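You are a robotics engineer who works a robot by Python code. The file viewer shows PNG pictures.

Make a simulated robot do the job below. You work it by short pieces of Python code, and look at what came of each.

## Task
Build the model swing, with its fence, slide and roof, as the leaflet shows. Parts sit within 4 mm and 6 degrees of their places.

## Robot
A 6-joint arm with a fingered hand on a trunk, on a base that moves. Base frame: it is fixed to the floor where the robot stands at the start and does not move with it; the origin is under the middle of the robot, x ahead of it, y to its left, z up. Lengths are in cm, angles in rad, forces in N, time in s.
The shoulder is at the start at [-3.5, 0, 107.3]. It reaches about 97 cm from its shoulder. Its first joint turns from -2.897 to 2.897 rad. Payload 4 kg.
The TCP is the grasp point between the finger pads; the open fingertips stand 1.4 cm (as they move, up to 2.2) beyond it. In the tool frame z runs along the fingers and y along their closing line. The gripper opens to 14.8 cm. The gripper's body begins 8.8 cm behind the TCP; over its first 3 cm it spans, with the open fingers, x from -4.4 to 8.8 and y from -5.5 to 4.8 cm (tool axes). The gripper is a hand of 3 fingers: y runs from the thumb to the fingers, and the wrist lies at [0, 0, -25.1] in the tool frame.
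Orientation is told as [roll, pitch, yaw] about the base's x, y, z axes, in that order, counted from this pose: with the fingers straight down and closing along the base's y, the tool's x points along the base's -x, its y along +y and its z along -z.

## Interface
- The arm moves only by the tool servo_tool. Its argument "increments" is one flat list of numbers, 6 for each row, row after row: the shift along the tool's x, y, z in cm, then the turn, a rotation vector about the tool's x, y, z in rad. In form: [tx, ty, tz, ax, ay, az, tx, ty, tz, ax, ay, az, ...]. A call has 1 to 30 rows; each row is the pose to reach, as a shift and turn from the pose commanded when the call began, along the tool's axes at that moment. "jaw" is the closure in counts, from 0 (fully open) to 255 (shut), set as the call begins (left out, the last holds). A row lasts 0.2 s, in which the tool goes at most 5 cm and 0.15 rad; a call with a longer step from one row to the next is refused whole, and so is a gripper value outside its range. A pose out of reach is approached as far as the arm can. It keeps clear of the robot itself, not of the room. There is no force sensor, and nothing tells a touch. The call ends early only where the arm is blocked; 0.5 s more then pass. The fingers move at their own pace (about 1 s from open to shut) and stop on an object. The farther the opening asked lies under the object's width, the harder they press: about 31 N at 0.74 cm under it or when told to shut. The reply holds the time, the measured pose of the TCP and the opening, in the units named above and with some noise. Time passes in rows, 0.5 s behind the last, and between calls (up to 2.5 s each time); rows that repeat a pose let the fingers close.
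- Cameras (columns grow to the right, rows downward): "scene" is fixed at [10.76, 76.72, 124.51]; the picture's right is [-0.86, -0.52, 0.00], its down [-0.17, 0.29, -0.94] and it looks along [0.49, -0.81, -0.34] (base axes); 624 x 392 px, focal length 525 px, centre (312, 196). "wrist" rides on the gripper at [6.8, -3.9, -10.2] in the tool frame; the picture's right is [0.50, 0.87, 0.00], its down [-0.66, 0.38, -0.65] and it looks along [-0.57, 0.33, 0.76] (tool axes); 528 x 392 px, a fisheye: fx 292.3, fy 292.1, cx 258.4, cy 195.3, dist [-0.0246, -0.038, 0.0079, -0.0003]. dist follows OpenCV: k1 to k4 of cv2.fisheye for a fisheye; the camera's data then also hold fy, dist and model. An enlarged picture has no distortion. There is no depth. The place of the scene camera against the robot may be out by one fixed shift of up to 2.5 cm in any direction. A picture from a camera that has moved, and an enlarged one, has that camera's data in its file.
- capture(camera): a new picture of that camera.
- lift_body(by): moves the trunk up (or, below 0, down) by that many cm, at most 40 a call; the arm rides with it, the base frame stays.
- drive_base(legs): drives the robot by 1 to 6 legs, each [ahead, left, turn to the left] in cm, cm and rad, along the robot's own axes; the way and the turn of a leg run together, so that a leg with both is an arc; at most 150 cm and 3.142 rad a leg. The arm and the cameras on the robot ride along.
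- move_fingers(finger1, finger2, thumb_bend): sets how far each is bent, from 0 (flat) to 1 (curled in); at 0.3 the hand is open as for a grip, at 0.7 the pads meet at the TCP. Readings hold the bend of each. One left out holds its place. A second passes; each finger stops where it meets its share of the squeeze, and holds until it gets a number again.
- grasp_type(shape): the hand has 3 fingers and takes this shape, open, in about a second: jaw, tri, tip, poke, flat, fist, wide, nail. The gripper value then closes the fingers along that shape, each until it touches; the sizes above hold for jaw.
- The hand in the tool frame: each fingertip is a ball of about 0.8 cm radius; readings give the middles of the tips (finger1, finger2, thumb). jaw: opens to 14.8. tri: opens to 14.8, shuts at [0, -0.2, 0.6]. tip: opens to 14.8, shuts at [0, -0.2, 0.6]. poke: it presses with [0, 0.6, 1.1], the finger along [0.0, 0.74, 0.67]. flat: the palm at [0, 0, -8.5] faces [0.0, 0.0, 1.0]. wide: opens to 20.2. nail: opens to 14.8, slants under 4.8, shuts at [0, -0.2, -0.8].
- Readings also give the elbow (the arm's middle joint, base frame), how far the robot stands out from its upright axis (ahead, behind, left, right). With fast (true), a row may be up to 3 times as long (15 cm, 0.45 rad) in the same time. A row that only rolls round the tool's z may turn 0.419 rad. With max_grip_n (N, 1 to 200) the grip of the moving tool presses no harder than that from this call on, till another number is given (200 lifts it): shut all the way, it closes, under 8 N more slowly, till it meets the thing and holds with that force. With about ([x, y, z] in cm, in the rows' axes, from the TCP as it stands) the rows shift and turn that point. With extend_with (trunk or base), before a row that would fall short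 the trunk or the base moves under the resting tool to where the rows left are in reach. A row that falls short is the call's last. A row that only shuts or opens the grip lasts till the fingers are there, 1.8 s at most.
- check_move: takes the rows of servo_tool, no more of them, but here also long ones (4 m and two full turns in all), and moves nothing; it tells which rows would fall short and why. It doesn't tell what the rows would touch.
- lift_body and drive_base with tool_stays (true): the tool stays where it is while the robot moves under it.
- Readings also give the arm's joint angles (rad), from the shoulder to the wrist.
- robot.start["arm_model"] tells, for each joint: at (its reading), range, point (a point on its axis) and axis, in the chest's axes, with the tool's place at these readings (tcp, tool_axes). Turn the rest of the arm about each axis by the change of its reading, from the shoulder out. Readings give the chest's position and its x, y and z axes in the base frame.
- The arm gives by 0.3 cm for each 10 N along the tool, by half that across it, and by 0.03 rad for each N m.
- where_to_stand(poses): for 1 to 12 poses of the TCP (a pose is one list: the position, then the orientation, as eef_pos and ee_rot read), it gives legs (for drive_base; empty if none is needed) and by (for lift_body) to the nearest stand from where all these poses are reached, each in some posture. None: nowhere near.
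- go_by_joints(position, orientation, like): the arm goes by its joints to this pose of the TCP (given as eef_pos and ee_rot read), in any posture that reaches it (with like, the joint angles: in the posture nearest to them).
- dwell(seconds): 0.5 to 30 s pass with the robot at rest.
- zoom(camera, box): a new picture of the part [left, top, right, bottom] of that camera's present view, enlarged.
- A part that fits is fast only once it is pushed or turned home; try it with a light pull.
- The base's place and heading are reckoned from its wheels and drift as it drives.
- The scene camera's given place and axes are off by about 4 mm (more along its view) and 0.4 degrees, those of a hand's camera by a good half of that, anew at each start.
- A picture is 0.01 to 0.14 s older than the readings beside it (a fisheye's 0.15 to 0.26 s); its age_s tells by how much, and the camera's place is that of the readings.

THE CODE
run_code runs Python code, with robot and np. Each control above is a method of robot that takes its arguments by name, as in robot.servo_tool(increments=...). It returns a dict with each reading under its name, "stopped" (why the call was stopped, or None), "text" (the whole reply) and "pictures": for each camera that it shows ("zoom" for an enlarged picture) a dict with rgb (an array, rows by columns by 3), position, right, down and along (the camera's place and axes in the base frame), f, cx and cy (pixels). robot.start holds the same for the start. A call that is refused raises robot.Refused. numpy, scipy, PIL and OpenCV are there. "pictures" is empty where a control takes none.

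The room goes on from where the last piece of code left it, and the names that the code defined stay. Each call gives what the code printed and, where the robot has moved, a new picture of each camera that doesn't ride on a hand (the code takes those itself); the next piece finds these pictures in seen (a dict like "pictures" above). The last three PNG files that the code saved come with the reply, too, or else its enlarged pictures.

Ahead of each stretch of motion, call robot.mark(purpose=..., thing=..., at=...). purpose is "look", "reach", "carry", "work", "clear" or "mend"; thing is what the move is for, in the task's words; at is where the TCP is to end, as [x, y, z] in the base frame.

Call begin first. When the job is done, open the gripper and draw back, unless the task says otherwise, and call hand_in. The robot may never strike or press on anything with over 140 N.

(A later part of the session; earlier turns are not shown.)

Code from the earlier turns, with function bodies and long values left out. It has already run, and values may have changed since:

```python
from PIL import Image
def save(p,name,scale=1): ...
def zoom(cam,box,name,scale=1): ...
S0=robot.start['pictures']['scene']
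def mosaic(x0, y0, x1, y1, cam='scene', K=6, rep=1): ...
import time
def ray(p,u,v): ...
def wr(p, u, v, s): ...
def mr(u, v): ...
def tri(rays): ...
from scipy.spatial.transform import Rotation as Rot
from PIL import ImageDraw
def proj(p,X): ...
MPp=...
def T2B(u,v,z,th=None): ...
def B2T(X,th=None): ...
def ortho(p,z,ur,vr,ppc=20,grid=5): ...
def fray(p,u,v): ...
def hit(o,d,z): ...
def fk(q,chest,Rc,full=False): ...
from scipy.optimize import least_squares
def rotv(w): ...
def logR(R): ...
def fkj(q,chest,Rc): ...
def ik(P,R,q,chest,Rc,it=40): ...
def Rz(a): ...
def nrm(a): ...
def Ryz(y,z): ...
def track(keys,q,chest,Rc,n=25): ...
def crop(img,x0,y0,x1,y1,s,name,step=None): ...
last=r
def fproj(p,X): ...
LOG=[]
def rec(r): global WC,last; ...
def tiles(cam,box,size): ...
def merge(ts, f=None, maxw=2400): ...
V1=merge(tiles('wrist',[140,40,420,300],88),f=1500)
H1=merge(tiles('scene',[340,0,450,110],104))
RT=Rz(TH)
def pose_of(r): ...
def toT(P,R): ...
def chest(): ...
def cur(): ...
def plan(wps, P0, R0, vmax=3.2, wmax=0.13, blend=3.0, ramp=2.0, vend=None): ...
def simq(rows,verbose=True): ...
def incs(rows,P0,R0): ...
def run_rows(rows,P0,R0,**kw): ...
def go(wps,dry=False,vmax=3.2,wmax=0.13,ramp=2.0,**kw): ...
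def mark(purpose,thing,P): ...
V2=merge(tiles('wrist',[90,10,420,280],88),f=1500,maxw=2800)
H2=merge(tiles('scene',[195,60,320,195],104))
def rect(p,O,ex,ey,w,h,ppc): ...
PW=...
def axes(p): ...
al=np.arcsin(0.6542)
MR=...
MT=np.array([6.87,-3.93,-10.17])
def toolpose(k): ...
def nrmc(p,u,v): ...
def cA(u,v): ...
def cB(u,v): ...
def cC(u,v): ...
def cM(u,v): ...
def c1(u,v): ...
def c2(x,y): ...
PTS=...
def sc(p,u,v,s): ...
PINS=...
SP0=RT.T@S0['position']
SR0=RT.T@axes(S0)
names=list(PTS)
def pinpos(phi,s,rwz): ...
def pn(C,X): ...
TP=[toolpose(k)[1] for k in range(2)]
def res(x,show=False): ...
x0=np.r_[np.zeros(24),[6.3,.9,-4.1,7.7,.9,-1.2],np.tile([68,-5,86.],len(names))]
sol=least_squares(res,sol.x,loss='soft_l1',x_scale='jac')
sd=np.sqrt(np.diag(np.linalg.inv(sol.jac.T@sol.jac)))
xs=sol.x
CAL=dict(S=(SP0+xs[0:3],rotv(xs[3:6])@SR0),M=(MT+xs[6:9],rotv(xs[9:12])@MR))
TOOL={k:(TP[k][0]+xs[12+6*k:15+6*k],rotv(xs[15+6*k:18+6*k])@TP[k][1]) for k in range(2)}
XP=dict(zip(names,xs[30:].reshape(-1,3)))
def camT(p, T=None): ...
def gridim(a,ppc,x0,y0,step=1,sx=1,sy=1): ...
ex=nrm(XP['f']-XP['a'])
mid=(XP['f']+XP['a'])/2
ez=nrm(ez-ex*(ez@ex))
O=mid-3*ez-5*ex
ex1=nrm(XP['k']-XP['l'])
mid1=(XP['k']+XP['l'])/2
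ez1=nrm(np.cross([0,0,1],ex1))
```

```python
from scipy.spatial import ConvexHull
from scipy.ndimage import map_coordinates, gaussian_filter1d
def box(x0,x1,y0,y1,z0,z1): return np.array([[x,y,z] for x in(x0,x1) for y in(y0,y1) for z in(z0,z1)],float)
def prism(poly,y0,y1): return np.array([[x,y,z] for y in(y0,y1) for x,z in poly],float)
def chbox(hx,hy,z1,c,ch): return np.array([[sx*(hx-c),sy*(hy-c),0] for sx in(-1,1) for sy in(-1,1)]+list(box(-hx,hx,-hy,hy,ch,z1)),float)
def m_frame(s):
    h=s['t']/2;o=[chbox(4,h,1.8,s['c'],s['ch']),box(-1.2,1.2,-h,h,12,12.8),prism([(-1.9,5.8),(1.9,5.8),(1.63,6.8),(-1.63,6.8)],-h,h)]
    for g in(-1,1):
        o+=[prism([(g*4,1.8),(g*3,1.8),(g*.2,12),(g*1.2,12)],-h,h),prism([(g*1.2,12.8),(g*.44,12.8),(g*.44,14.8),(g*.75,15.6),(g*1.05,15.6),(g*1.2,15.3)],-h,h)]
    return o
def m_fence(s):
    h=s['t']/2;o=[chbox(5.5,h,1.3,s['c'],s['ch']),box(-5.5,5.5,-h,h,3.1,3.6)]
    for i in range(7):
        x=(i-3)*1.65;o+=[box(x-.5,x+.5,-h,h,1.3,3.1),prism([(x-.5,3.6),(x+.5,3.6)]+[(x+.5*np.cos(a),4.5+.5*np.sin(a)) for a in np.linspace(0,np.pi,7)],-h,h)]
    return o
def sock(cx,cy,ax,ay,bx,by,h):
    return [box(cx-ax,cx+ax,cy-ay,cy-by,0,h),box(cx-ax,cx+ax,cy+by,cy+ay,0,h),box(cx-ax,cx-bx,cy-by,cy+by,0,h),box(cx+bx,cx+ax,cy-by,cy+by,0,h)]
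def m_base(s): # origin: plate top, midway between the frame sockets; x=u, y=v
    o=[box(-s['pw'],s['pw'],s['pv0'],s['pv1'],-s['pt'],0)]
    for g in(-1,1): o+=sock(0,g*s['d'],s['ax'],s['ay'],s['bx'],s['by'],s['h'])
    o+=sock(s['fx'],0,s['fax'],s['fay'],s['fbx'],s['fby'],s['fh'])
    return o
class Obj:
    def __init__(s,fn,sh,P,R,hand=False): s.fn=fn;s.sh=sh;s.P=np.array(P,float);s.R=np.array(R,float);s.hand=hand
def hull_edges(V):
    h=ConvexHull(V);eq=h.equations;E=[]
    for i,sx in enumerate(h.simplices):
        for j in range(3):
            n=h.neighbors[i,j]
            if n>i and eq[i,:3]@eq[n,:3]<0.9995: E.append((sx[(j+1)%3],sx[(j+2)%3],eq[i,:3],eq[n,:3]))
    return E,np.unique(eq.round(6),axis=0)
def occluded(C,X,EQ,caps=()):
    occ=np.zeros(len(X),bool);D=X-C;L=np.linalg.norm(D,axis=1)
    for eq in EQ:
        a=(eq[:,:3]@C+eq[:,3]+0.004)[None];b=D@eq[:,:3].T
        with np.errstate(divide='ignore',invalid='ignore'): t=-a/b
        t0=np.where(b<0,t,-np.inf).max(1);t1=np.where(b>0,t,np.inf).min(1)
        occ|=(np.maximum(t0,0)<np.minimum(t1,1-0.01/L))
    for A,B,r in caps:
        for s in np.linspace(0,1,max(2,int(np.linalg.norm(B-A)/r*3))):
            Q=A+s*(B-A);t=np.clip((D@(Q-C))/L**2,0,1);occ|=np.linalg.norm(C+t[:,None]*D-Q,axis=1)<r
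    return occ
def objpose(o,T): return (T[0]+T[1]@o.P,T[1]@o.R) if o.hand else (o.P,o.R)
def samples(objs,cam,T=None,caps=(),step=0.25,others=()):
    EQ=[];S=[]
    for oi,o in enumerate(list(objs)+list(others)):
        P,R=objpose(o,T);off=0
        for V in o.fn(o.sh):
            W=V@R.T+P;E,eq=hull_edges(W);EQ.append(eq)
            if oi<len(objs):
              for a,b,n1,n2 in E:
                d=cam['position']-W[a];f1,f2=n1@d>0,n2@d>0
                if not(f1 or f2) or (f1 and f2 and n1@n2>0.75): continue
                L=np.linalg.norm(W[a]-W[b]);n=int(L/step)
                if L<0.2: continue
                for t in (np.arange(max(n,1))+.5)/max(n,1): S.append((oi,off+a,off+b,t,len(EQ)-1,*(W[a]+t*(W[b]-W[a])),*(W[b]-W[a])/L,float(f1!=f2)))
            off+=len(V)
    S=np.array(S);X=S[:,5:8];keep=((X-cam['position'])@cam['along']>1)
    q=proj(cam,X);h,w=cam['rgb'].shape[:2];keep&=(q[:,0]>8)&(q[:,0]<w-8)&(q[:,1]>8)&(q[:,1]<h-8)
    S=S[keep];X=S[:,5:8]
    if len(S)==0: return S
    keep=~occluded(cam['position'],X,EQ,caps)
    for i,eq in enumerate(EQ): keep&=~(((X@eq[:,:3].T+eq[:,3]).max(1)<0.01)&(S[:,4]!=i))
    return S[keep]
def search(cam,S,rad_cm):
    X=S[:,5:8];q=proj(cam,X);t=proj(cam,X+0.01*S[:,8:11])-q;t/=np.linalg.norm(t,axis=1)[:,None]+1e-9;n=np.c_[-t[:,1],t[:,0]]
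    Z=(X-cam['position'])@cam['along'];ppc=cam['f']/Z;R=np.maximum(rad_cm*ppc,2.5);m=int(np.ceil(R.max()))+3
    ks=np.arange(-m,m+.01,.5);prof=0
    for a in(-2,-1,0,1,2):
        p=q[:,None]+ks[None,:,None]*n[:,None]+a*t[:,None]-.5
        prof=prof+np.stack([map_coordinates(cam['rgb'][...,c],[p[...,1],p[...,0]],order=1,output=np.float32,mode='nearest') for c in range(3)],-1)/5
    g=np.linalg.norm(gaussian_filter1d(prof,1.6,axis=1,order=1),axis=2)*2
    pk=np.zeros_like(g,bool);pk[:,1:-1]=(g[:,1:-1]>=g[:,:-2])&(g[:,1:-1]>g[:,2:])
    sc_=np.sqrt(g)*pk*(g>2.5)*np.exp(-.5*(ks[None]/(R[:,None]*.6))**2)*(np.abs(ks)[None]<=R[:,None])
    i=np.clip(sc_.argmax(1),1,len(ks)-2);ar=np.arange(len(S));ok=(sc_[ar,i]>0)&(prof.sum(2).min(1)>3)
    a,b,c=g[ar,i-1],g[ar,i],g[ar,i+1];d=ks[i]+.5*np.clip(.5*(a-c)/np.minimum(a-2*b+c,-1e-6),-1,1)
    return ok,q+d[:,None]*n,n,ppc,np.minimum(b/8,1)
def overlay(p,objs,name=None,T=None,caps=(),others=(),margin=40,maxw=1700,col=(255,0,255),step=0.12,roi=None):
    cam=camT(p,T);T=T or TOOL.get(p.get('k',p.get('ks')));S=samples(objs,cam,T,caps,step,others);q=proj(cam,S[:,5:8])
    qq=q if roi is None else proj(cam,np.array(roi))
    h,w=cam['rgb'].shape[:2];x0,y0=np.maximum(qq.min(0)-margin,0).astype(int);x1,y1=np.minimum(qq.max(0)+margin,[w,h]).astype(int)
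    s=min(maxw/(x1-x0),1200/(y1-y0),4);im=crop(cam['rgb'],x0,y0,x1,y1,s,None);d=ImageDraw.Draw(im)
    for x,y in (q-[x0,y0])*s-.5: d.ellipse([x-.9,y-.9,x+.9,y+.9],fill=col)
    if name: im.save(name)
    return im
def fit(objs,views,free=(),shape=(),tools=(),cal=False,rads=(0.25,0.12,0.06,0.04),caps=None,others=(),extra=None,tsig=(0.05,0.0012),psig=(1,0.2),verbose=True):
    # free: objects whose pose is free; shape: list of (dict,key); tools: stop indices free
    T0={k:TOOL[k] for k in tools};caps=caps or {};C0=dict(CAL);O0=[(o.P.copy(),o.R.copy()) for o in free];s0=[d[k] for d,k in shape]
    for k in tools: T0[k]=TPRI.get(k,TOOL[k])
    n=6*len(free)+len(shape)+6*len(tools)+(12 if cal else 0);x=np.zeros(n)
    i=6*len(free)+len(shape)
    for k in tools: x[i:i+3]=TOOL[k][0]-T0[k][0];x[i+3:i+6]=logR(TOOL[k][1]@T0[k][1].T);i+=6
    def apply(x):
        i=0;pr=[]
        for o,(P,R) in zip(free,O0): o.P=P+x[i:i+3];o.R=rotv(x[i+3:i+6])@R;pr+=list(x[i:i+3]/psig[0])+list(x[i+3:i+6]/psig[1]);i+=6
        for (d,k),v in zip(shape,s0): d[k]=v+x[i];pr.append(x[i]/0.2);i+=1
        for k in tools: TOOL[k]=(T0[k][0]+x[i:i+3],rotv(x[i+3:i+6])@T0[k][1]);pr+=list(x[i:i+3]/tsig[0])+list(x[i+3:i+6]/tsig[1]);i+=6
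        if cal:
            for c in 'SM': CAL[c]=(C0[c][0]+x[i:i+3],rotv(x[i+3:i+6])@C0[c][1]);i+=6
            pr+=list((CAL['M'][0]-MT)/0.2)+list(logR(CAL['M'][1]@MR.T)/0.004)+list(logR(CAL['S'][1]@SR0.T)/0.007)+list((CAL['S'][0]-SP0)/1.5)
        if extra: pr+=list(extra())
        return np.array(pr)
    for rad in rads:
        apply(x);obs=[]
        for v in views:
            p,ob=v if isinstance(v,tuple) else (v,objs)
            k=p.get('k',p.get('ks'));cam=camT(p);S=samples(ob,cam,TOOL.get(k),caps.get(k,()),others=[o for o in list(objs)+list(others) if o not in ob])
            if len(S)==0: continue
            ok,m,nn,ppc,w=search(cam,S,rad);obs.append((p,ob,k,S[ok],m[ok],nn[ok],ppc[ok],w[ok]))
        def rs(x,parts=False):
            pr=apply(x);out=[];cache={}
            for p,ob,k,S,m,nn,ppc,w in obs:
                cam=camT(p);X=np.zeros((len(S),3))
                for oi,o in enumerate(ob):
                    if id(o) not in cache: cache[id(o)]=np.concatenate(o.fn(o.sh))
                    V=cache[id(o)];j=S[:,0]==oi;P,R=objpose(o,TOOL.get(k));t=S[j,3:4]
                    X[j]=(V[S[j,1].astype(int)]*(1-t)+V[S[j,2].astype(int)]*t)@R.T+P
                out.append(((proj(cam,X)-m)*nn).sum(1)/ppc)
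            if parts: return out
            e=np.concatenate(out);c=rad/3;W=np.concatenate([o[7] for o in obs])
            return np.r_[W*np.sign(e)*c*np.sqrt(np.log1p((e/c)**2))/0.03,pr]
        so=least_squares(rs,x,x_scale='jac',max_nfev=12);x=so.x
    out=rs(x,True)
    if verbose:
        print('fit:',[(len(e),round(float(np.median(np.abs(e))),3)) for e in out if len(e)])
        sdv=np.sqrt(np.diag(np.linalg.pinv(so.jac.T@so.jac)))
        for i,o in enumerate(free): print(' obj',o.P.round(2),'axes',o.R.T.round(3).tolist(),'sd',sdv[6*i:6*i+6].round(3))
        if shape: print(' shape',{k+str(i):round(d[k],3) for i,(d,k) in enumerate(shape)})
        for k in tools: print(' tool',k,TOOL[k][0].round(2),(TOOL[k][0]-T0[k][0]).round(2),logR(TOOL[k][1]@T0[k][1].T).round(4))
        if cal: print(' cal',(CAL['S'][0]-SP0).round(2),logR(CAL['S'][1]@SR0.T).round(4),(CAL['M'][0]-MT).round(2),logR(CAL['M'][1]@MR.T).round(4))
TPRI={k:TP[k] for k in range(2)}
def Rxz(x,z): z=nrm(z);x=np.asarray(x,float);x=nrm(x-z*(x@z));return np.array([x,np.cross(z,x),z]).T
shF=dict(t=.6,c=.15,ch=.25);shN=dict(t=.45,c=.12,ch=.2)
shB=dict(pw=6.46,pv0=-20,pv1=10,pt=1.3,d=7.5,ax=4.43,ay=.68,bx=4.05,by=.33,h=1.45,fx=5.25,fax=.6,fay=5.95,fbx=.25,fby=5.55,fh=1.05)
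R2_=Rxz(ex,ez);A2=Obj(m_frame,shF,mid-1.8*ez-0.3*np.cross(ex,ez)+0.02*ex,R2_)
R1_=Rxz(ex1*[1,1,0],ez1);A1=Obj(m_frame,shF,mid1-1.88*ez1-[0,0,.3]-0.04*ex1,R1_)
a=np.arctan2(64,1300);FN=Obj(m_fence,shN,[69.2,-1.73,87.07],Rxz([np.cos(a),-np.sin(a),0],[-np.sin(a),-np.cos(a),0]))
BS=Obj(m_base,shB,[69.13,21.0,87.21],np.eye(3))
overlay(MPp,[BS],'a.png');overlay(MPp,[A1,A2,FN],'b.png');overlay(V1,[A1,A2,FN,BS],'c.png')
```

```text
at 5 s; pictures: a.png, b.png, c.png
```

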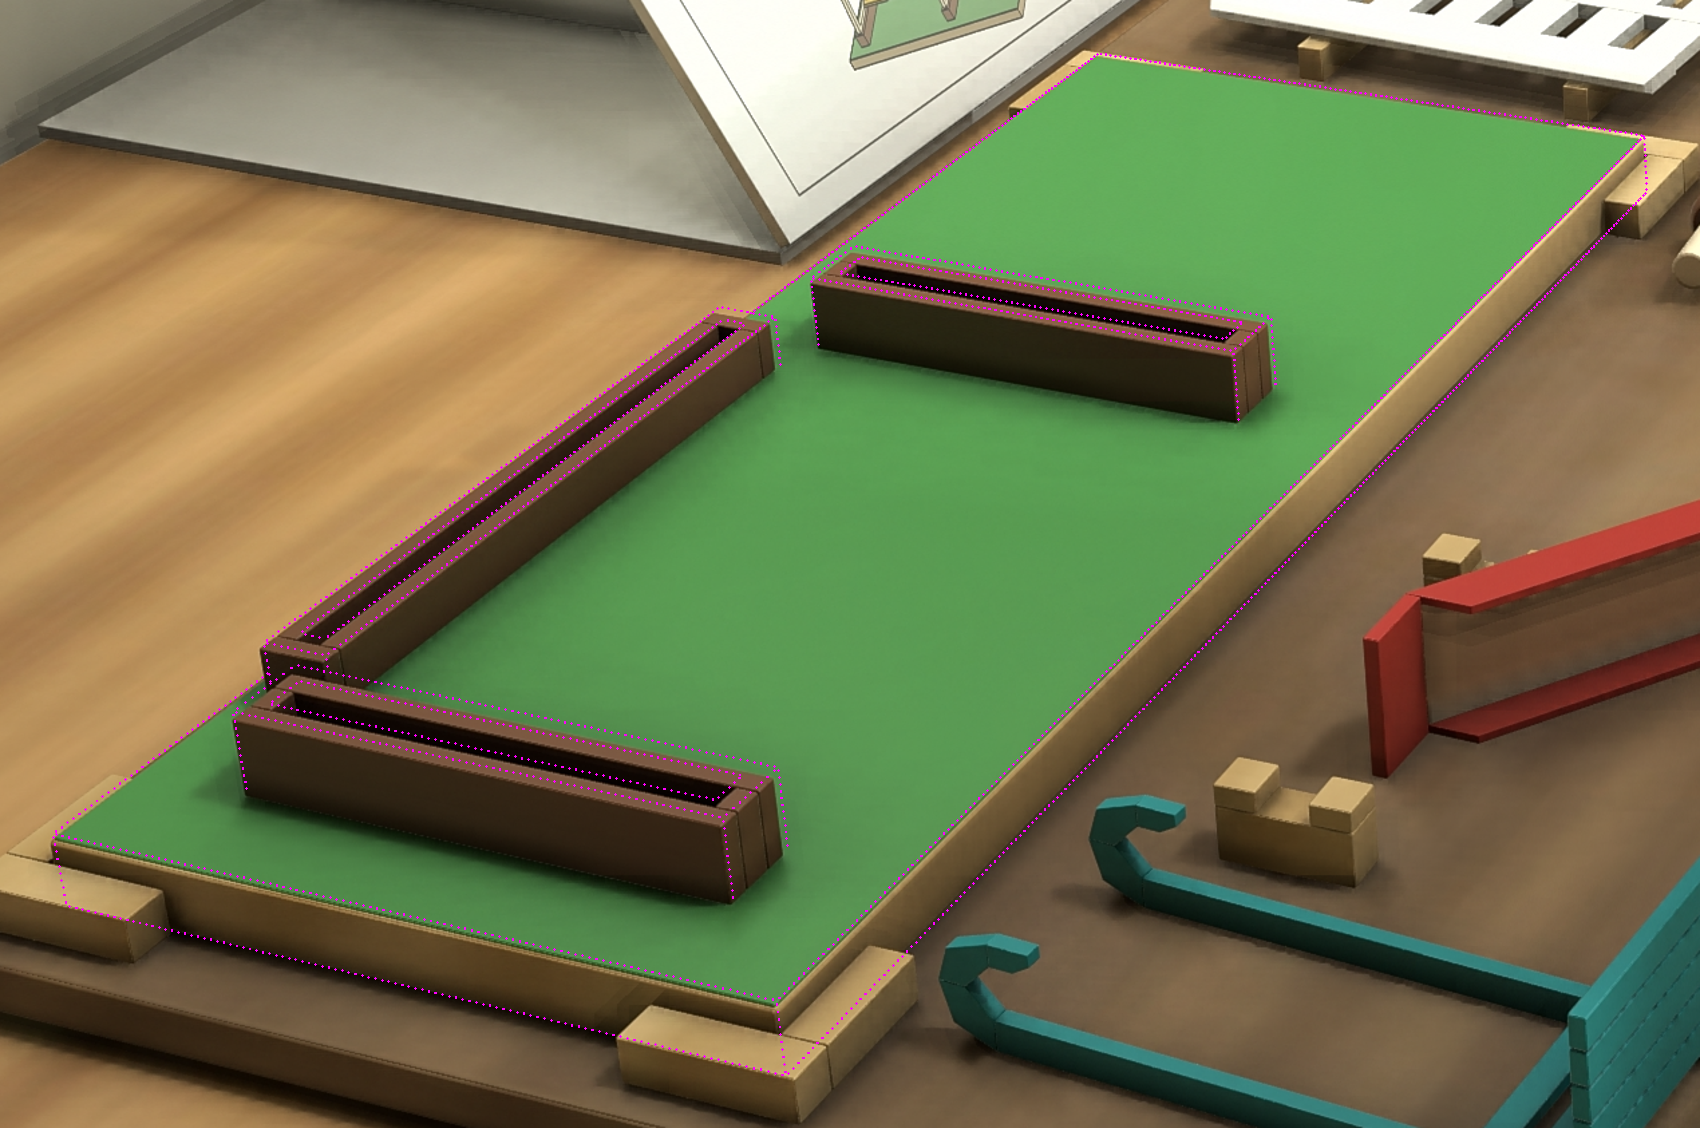

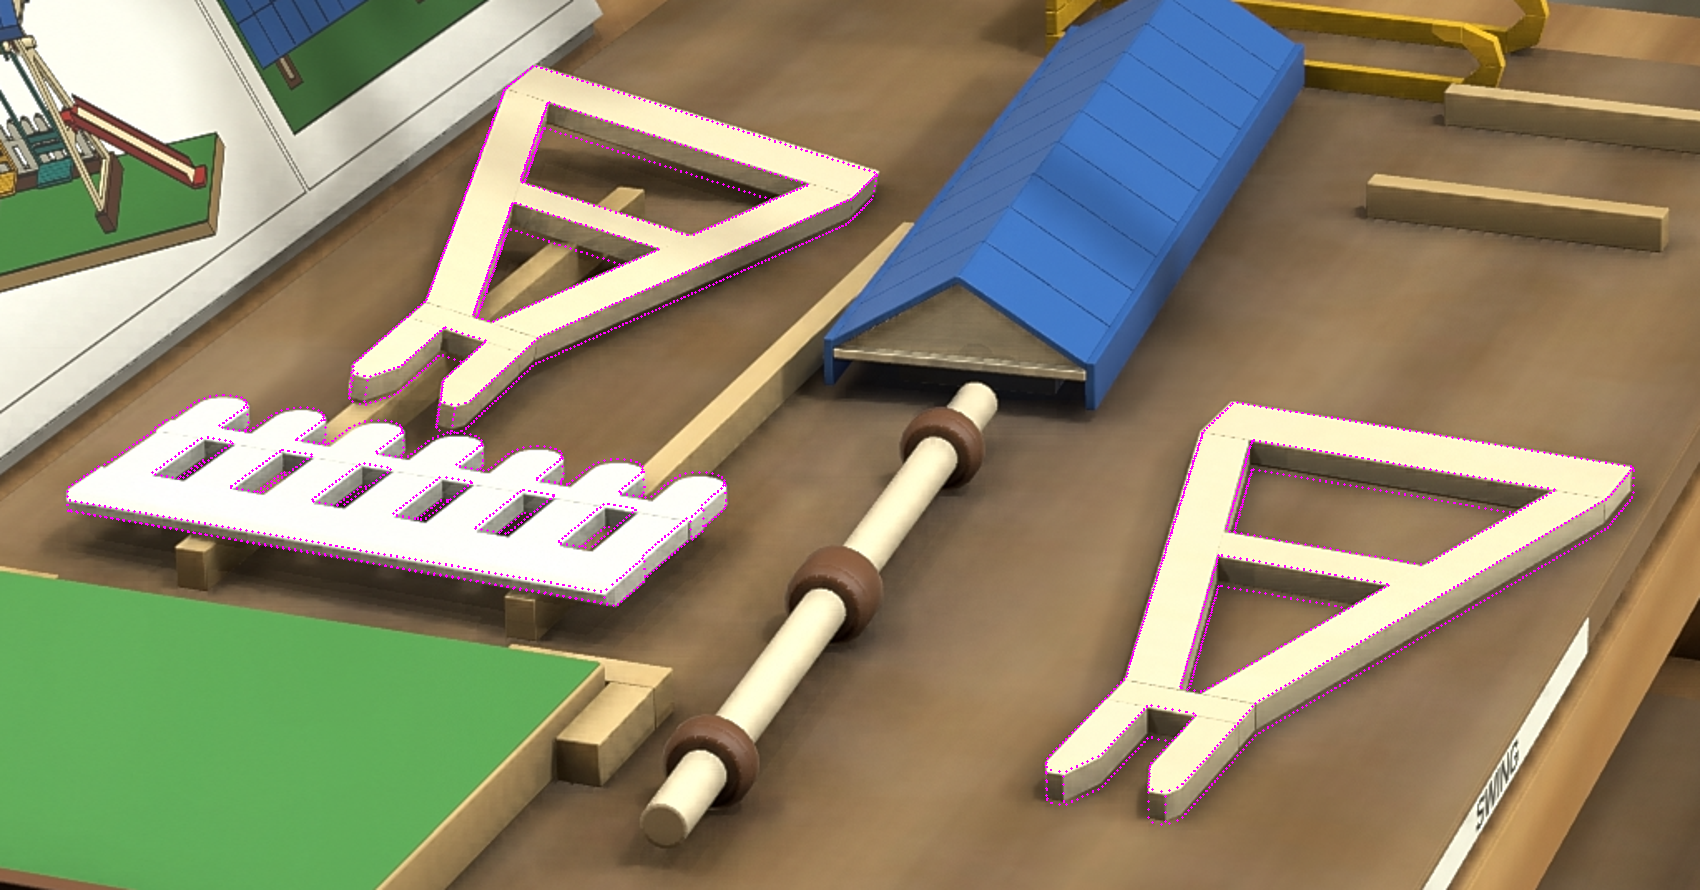

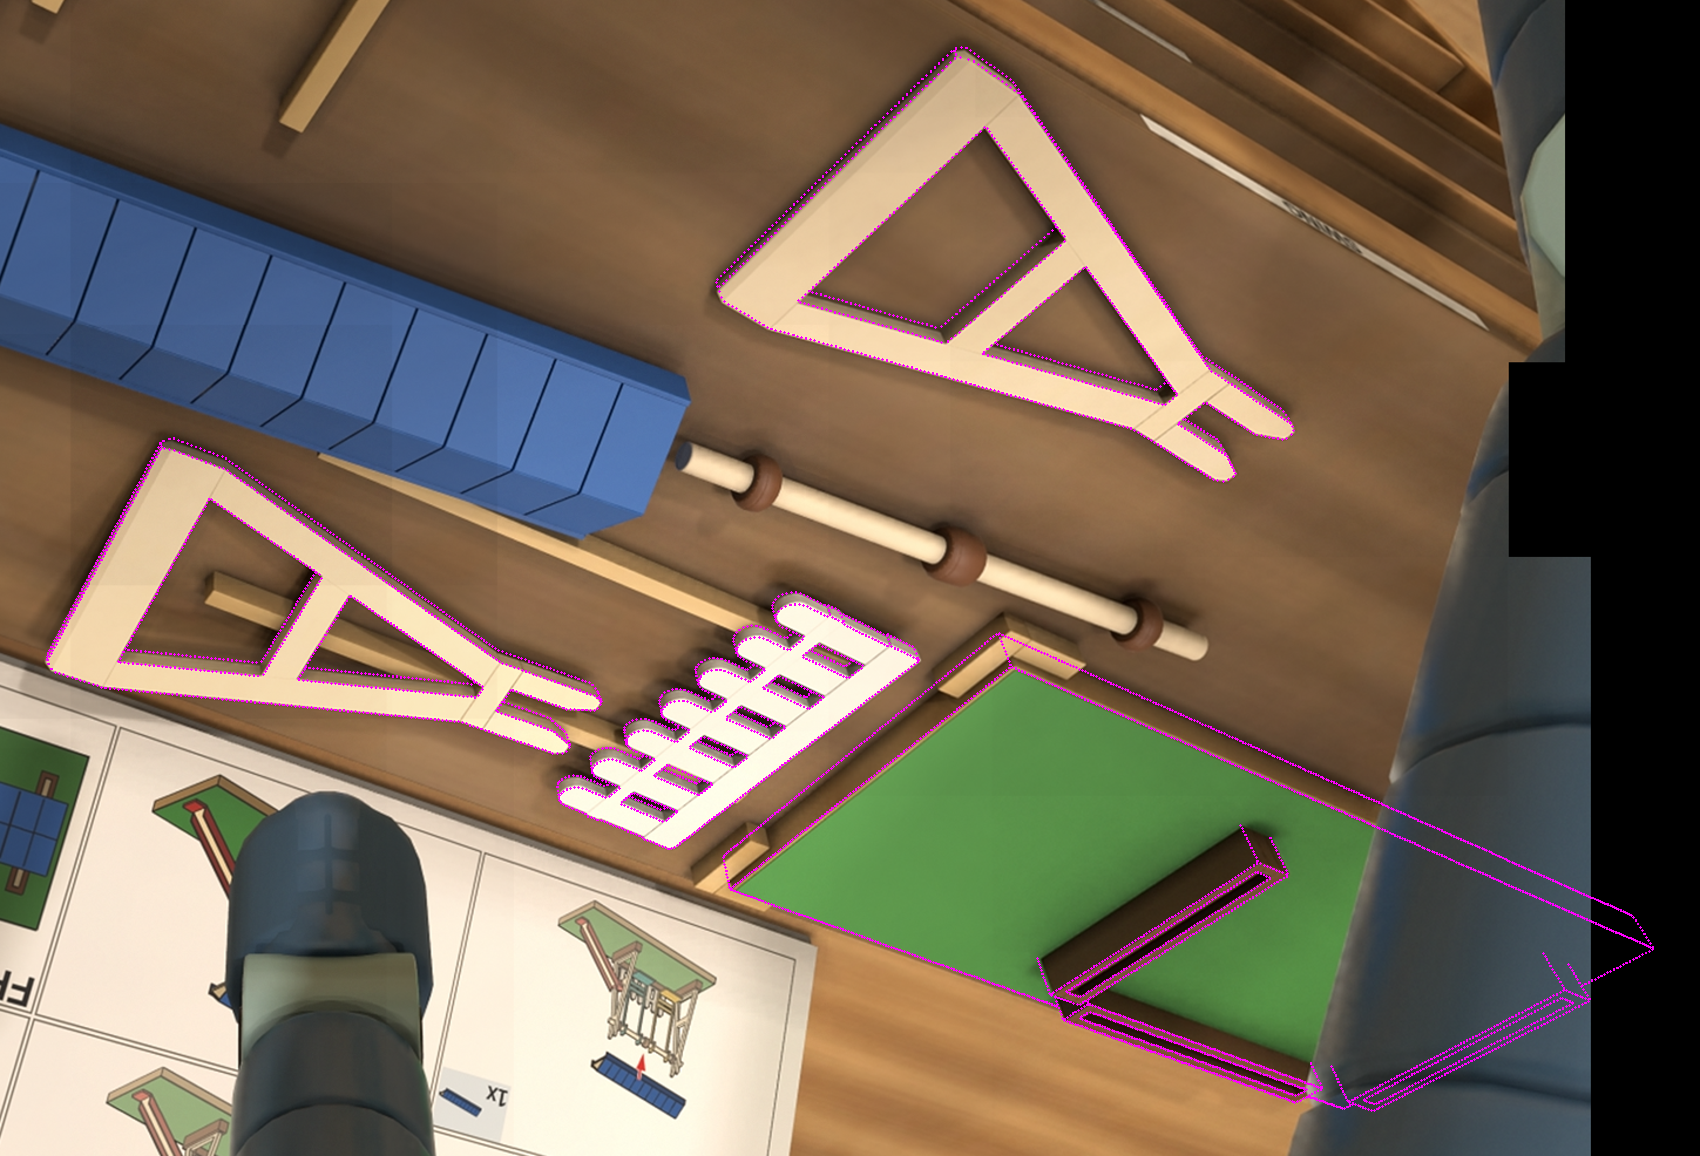

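```python
PHI=np.radians([30,150,-90])
def finger_pts(tip,j):
    e=np.array([np.cos(PHI[j]),np.sin(PHI[j]),0]);r=np.array(tip)@e;z=tip[2]
    f=(8.2-r)/7.4;a3=np.radians(9.5-f*FA3)
    d=np.array([r-2.18*np.sin(a3),z-2.18*np.cos(a3)]);b=np.array(FB);L1,L2=np.hypot(6.67-FB[0],-4.74-FB[1]),3.4
    D=np.linalg.norm(d-b);D=min(D,L1+L2-1e-6);a=(L1**2-L2**2+D**2)/(2*D);h=np.sqrt(max(L1**2-a*a,0));u=nrm(d-b);m=b+a*u+h*np.array([u[1],-u[0]])
    return [x[0]*e+np.array([0,0,x[1]]) for x in (b,m,d,(r,z))]
FB=(3.9,-9.0);FA3=30
def hand_caps(T,tips,grow=0.0,full=False):
    c=[]
    for j in range(3):
        p=finger_pts(tips[j],j);c+=[(p[0],p[1],1.1+grow),(p[1],p[2],1.05+grow),(p[2],p[3],1.05+grow)]
    if full: c+=[(np.array([0,0,-13.]),np.array([0,0,-25.]),3.8)]+[(np.array([3.2*np.cos(a),3.2*np.sin(a),-10.]),np.array([1.8*np.cos(a),1.8*np.sin(a),-13.]),1.6) for a in np.arange(12)*np.pi/6]+[(np.array([7.,-4,-10.8]),np.array([7.5,-4.3,-11.3]),1.4)]
    else: c+=[(np.array([0,0,-13.3]),np.array([0,0,-13.31]),4.9)]
    return [(T[0]+T[1]@a,T[0]+T[1]@b,r) for a,b,r in c]
CAPS={k:hand_caps(TOOL[k],LOG[k][0]['fingertips'],0.25) for k in range(2)}
def m_base(s):
    o=[box(-s['pw'],s['pw'],s['pv0'],s['pv1'],-.04,0)]
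    for g in(-1,1): o+=sock(0,g*s['d'],s['ax'],s['ay'],s['bx'],s['by'],s['h'])
    o+=sock(s['fx'],0,s['fax'],s['fay'],s['fbx'],s['fby'],s['fh'])
    return o
BS.fn=m_base;shB.update(ay=.65,by=.3,pv0=-19.95,pv1=9.95,pw=6.45,h=1.4,fh=1.0)
BS.P=np.array([69.15,21.12,87.2]);shF['t']=.5;shN['t']=.4;A1.P[2]+=.05;A2.P[2]+=.05;FN.P[2]+=.04
def pinres():
    o=[]
    for c,k,phi,s,j,m in PINS:
        p=pinpos(phi,s,[PN[f'r{j}'],PN[f'w{j}'],PN[f'z{j}']])
        o+=list((pn(CAL['S'],TOOL[k][0]+TOOL[k][1]@p)-m)*3147/.5 if c=='s' else (pn(CAL['M'],p)-m)*1000/2)
    return o+[(PN['z1']+1.55)/0.01]
PN=dict(r0=6.67,w0=.92,z0=-4.74,r1=7.84,w1=.86,z1=-1.55)
t=time.time()
fit([BS,A1,A2,FN],[MPp,V1,V2],free=[BS,A1,A2,FN],rads=(0.2,0.1),caps=CAPS)
fit([BS,A1,A2,FN],[MPp,V1,V2],free=[BS,A1,A2,FN],shape=[(shF,'t'),(shN,'t')]+[(shB,k) for k in shB if k!='pt']+[(PN,k) for k in PN],tools=[0,1],cal=True,rads=(0.12,0.07,0.05),caps=CAPS,extra=pinres)
print(time.time()-t)
overlay(MPp,[BS],'a.png');overlay(V2,[A2,FN],'b.png',caps=CAPS[1])
```

```text
fit: [(2322, 0.01), (1819, 0.011), (1232, 0.008)]
 obj [69.14 21.12 87.2 ] axes [[1.0, 0.001, 0.004], [-0.001, 1.0, -0.002], [-0.004, 0.002, 1.0]] sd [0.003 0.002 0.002 0.    0.    0.   ]
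 obj [ 52.6 -14.2  86.3] axes [[0.998, -0.069, 0.001], [0.001, -0.002, -1.0], [0.069, 0.998, -0.002]] sd [0.003 0.003 0.003 0.    0.001 0.   ]
 obj [ 71.57 -23.84  87.16] axes [[0.979, 0.031, 0.203], [0.203, -0.003, -0.979], [-0.029, 1.0, -0.009]] sd [0.003 0.002 0.004 0.    0.001 0.   ]
 obj [69.21 -1.7  87.06] axes [[0.999, -0.052, 0.003], [-0.003, -0.007, 1.0], [-0.052, -0.999, -0.007]] sd [0.003 0.002 0.002 0.001 0.    0.001]
fit: [(2327, 0.005), (1850, 0.004), (1240, 0.004)]
 obj [69.08 21.08 87.21] axes [[1.0, 0.001, 0.001], [-0.001, 1.0, -0.001], [-0.001, 0.001, 1.0]] sd [0.065 0.053 0.07  0.002 0.001 0.001]
 obj [ 52.58 -14.21  86.32] axes [[0.998, -0.069, 0.001], [0.001, -0.002, -1.0], [0.069, 0.998, -0.002]] sd [0.042 0.048 0.039 0.002 0.002 0.001]
 obj [ 71.54 -23.83  87.16] axes [[0.979, 0.032, 0.202], [0.202, -0.002, -0.979], [-0.031, 0.999, -0.008]] sd [0.042 0.053 0.044 0.002 0.002 0.001]
 obj [69.16 -1.71 87.08] axes [[0.999, -0.051, 0.001], [-0.001, -0.005, 1.0], [-0.051, -0.999, -0.005]] sd [0.046 0.052 0.047 0.002 0.001 0.001]
 shape {'t0': np.float64(0.475), 't1': np.float64(0.355), 'pw2': np.float64(6.437), 'pv03': np.float64(-19.94), 'pv14': np.float64(9.956), 'd5': np.float64(7.5), 'ax6': np.float64(4.418), 'ay7': np.float64(0.654), 'bx8': np.float64(4.03), 'by9': np.float64(0.264), 'h10': np.float64(1.402), 'fx11': np.float64(5.305), 'fax12': np.float64(0.619), 'fay13': np.float64(5.913), 'fbx14': np.float64(0.225), 'fby15': np.float64(5.533), 'fh16': np.float64(0.997), 'r017': np.float64(6.65), 'w018': np.float64(0.88), 'z019': np.float64(-4.727), 'r120': np.float64(7.826), 'w121': np.float64(0.831), 'z122': np.float64(-1.55)}
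 tool 0 [ 45.31 -32.06 110.5 ] [ 0.05 -0.02  0.01] [ 0.0022 -0.0023 -0.0012]
 tool 1 [66.02 -9.99 98.94] [-0.05  0.02 -0.01] [-0.0021  0.0018  0.0002]
 cal [0.22 1.   1.2 ] [-0.0048  0.0024  0.0026] [-0.34  0.    0.02] [-0.0021 -0.001   0.0034]
32.85115146636963
at 5 s; pictures: a.png, b.png
```

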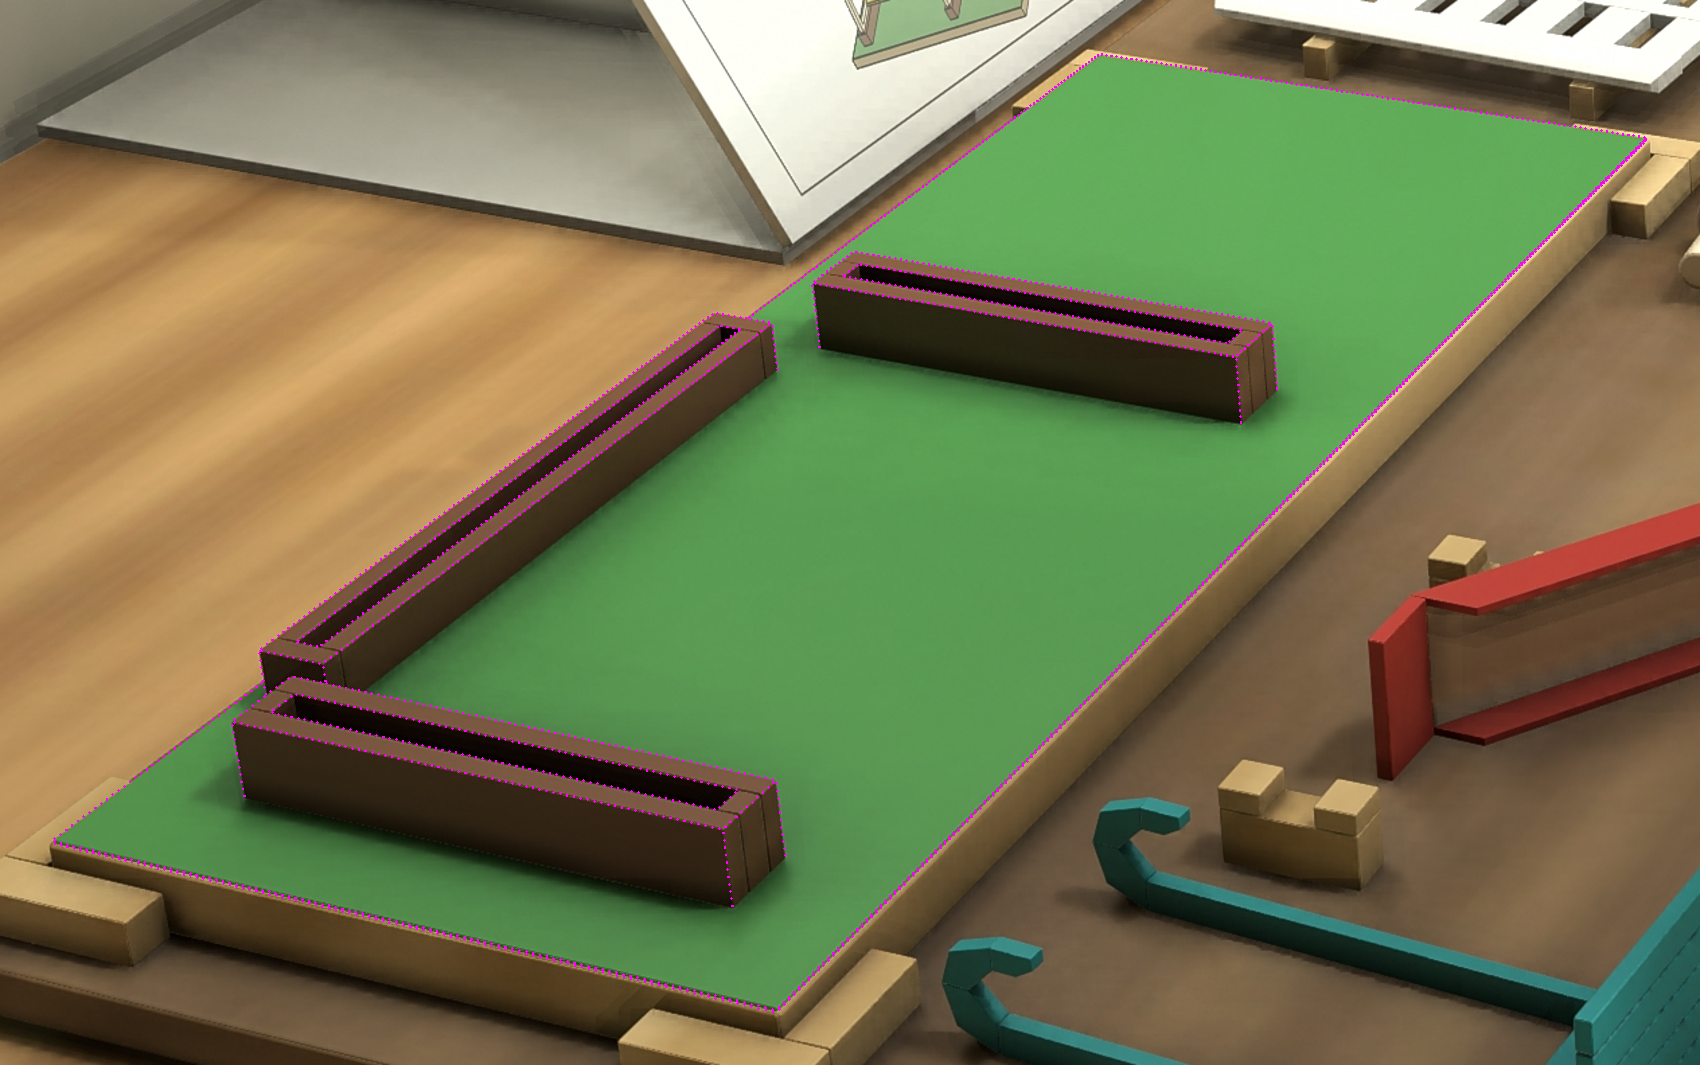

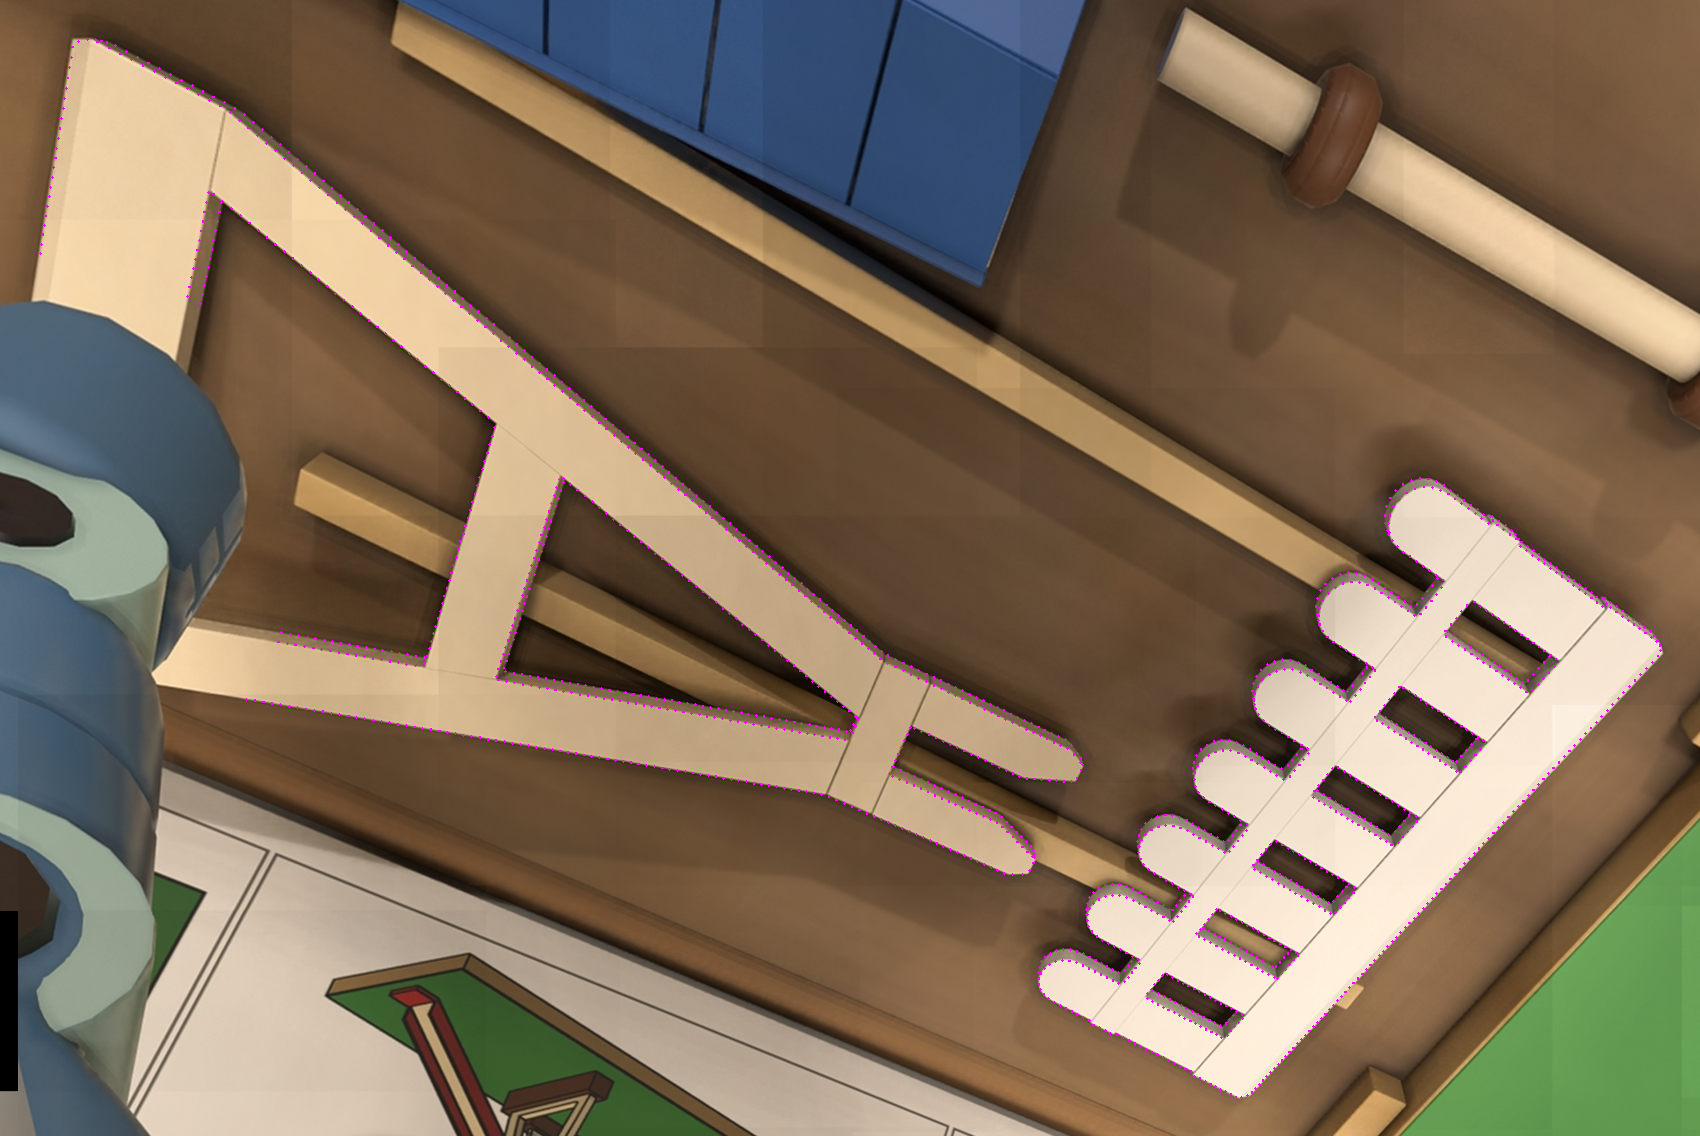

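```python
def balls(p,T,tips,rs=(0.8,1.0),name=None,pad=2.0,s=4,idx=(0,1,2)):
    cam=camT(p,T);ims=[]
    for j in idx:
        X=T[0]+T[1]@np.array(tips[j]);q=proj(cam,X);ppc=cam['f']/((X-cam['position'])@cam['along'])
        x0,y0=(q-[pad*ppc,1.5*pad*ppc]).astype(int);x0=max(x0,0);y0=max(y0,0);x1,y1=x0+int(2*pad*ppc),y0+int(2.4*pad*ppc)
        x1=min(x1,cam['rgb'].shape[1]);y1=min(y1,cam['rgb'].shape[0])
        s=560/(x1-x0);im=crop(cam['rgb'],x0,y0,x1,y1,s,None);d=ImageDraw.Draw(im)
        n=nrm(X-cam['position']);a=nrm(np.cross(n,[0.1,0,1]));b=np.cross(n,a)
        for r in rs: d.line([tuple((proj(cam,X+r*(np.cos(t)*a+np.sin(t)*b))-[x0,y0])*s) for t in np.linspace(0,2*np.pi,60)],fill=(255,255,0))
        d.line([tuple((proj(cam,T[0]+T[1]@x)-[x0,y0])*s) for x in finger_pts(tips[j],j)],fill=(255,0,0))
        ims.append(im)
    o=Image.new('RGB',(sum(i.width for i in ims),max(i.height for i in ims)));x=0
    for i in ims:o.paste(i,(x,0));x+=i.width
    if name:o.save(name)
balls(H2,TOOL[1],last['fingertips'],name='a.png')
balls(H1,TOOL[0],last['fingertips'],name='b.png')
```

```text
at 5 s; pictures: a.png, b.png
```

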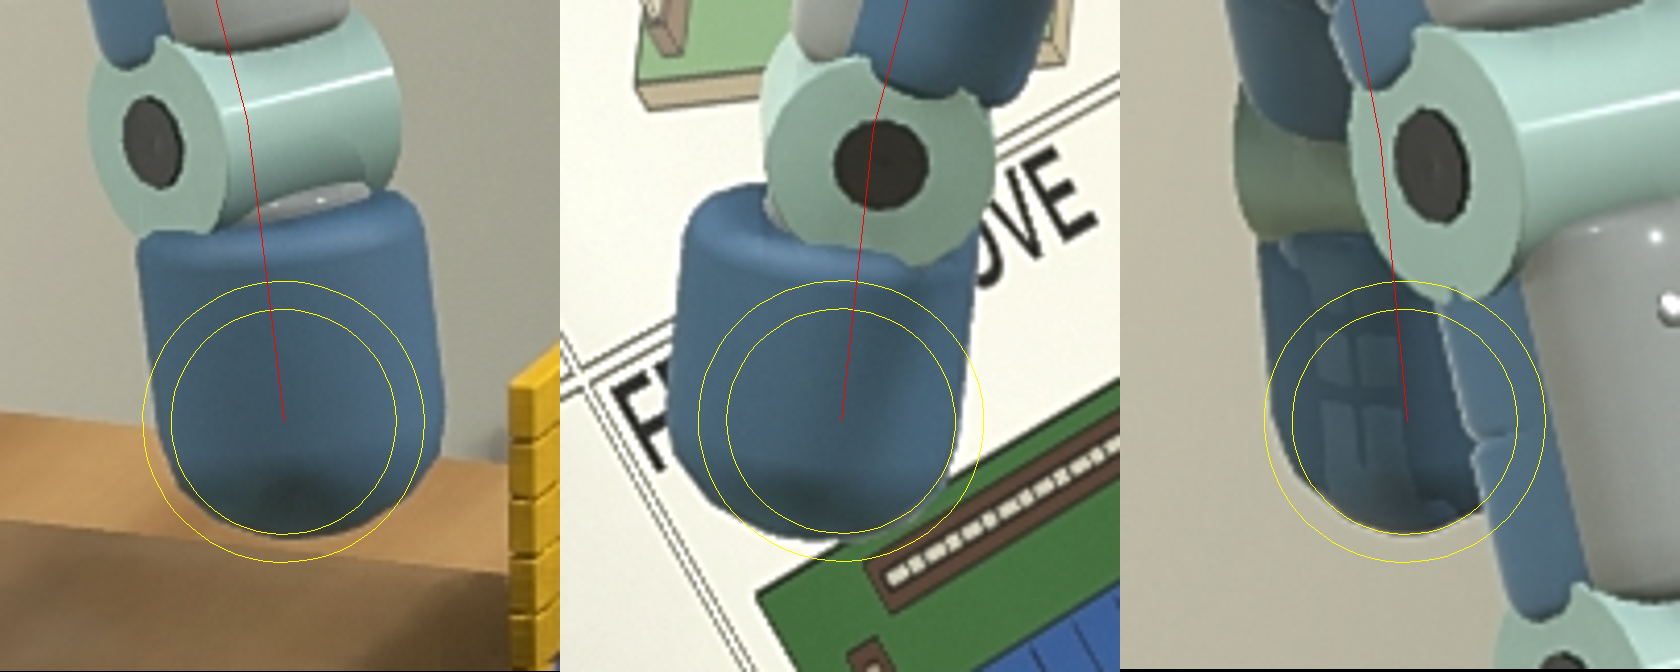

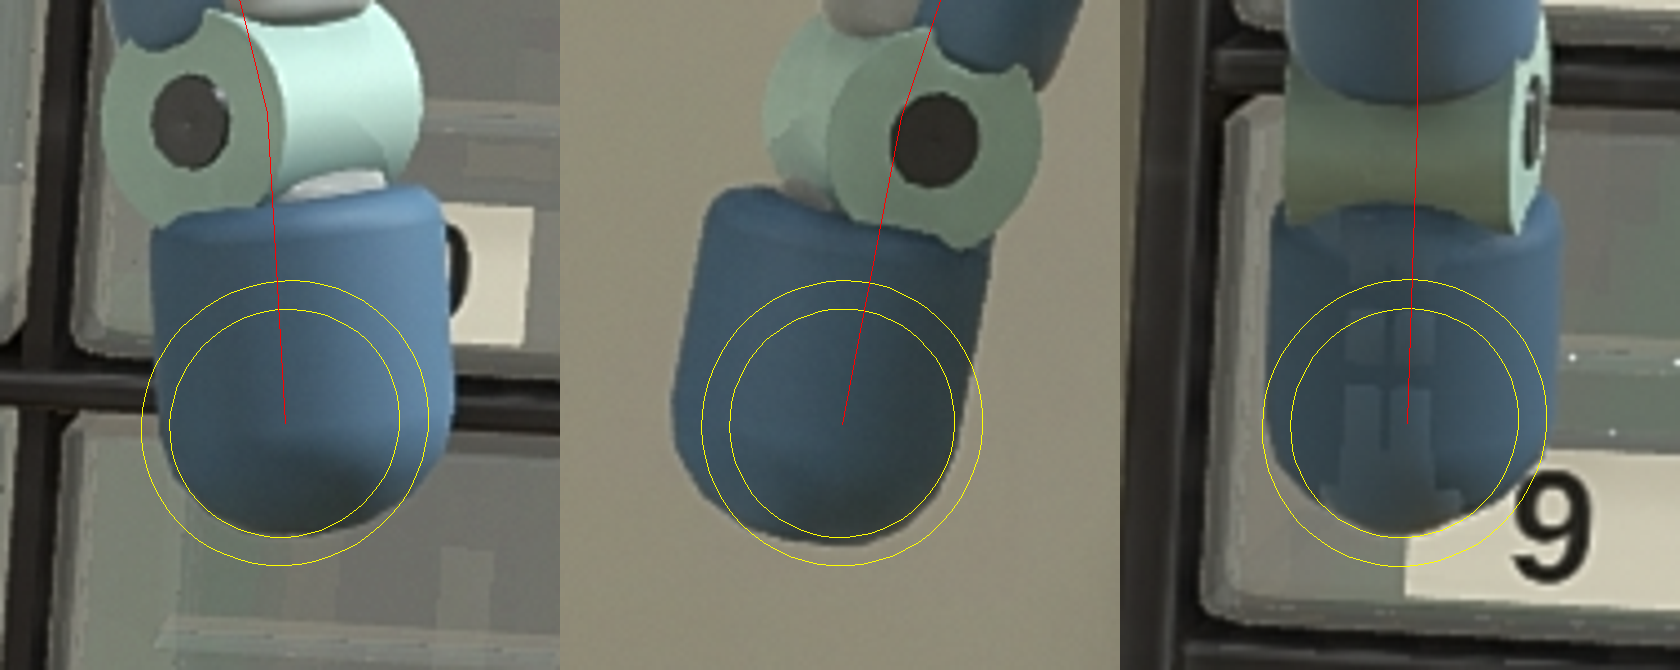

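```python
TRAY=86.06
def fingers(**kw):
    r=robot.move_fingers(**kw);rec(r);print(r['stopped'],r['bend'],r['fingertips'],r['width'],r['shape']);return r
def stop():
    k=len(LOG)-1
    if k not in TOOL:
        a,b,c=toolpose(k)
        P=(a[0]+b[0]+c[0]+np.array([0,0,0.1]))/3;R=Rot.from_matrix(np.array([a[1],b[1],c[1]])).mean().as_matrix()
        TOOL[k]=TPRI[k]=(P,R)
    CAPS[k]=hand_caps(TOOL[k],LOG[k][0]['fingertips'],0.2,True)
    return k
def sview(X,margin=8,size=104):
    k=stop();c=camT(S0);q=proj(c,np.array(X));b=np.r_[q.min(0)-margin,q.max(0)+margin]
    b=np.clip(b,0,[624,392,624,392]);p=merge(tiles('scene',b,size),maxw=3000);p['ks']=k;return p
def wview(X,margin=8,size=88,f=None,lim=1.0):
    k=stop();c=camT(dict(WC,k=k));X=np.array(X);d=X-c['position'];X=X[(d@c['along'])/np.linalg.norm(d,axis=1)>np.cos(lim)]
    q=fproj(c,X);b=np.clip(np.r_[q.min(0)-margin,q.max(0)+margin],0,[528,392,528,392])
    p=merge(tiles('wrist',b,size),f=f,maxw=3000);p['k']=k;return p
def verts(o,k=None): P,R=objpose(o,TOOL.get(k));return np.concatenate(o.fn(o.sh))@R.T+P
def handpts(k): return np.array([TOOL[k][0]+TOOL[k][1]@np.array(x) for x in box(-8,8,-8,6,-10,2)])
mark('reach','fence',[69,-8.7,87.6])
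r=fingers(thumb_bend=1.0)
k=stop();H=sview(handpts(k),0);save(H,'a.png',1.3);save(WC,'b.png',2)
```

```text
None [0.3, 0.3, 0.85] [[7.11, 4.12, 0.62], [-7.11, 4.08, 0.56], [0.01, 2.01, -2.51]] 6.48 fingers
at 6 s; pictures: scene, a.png, b.png
```

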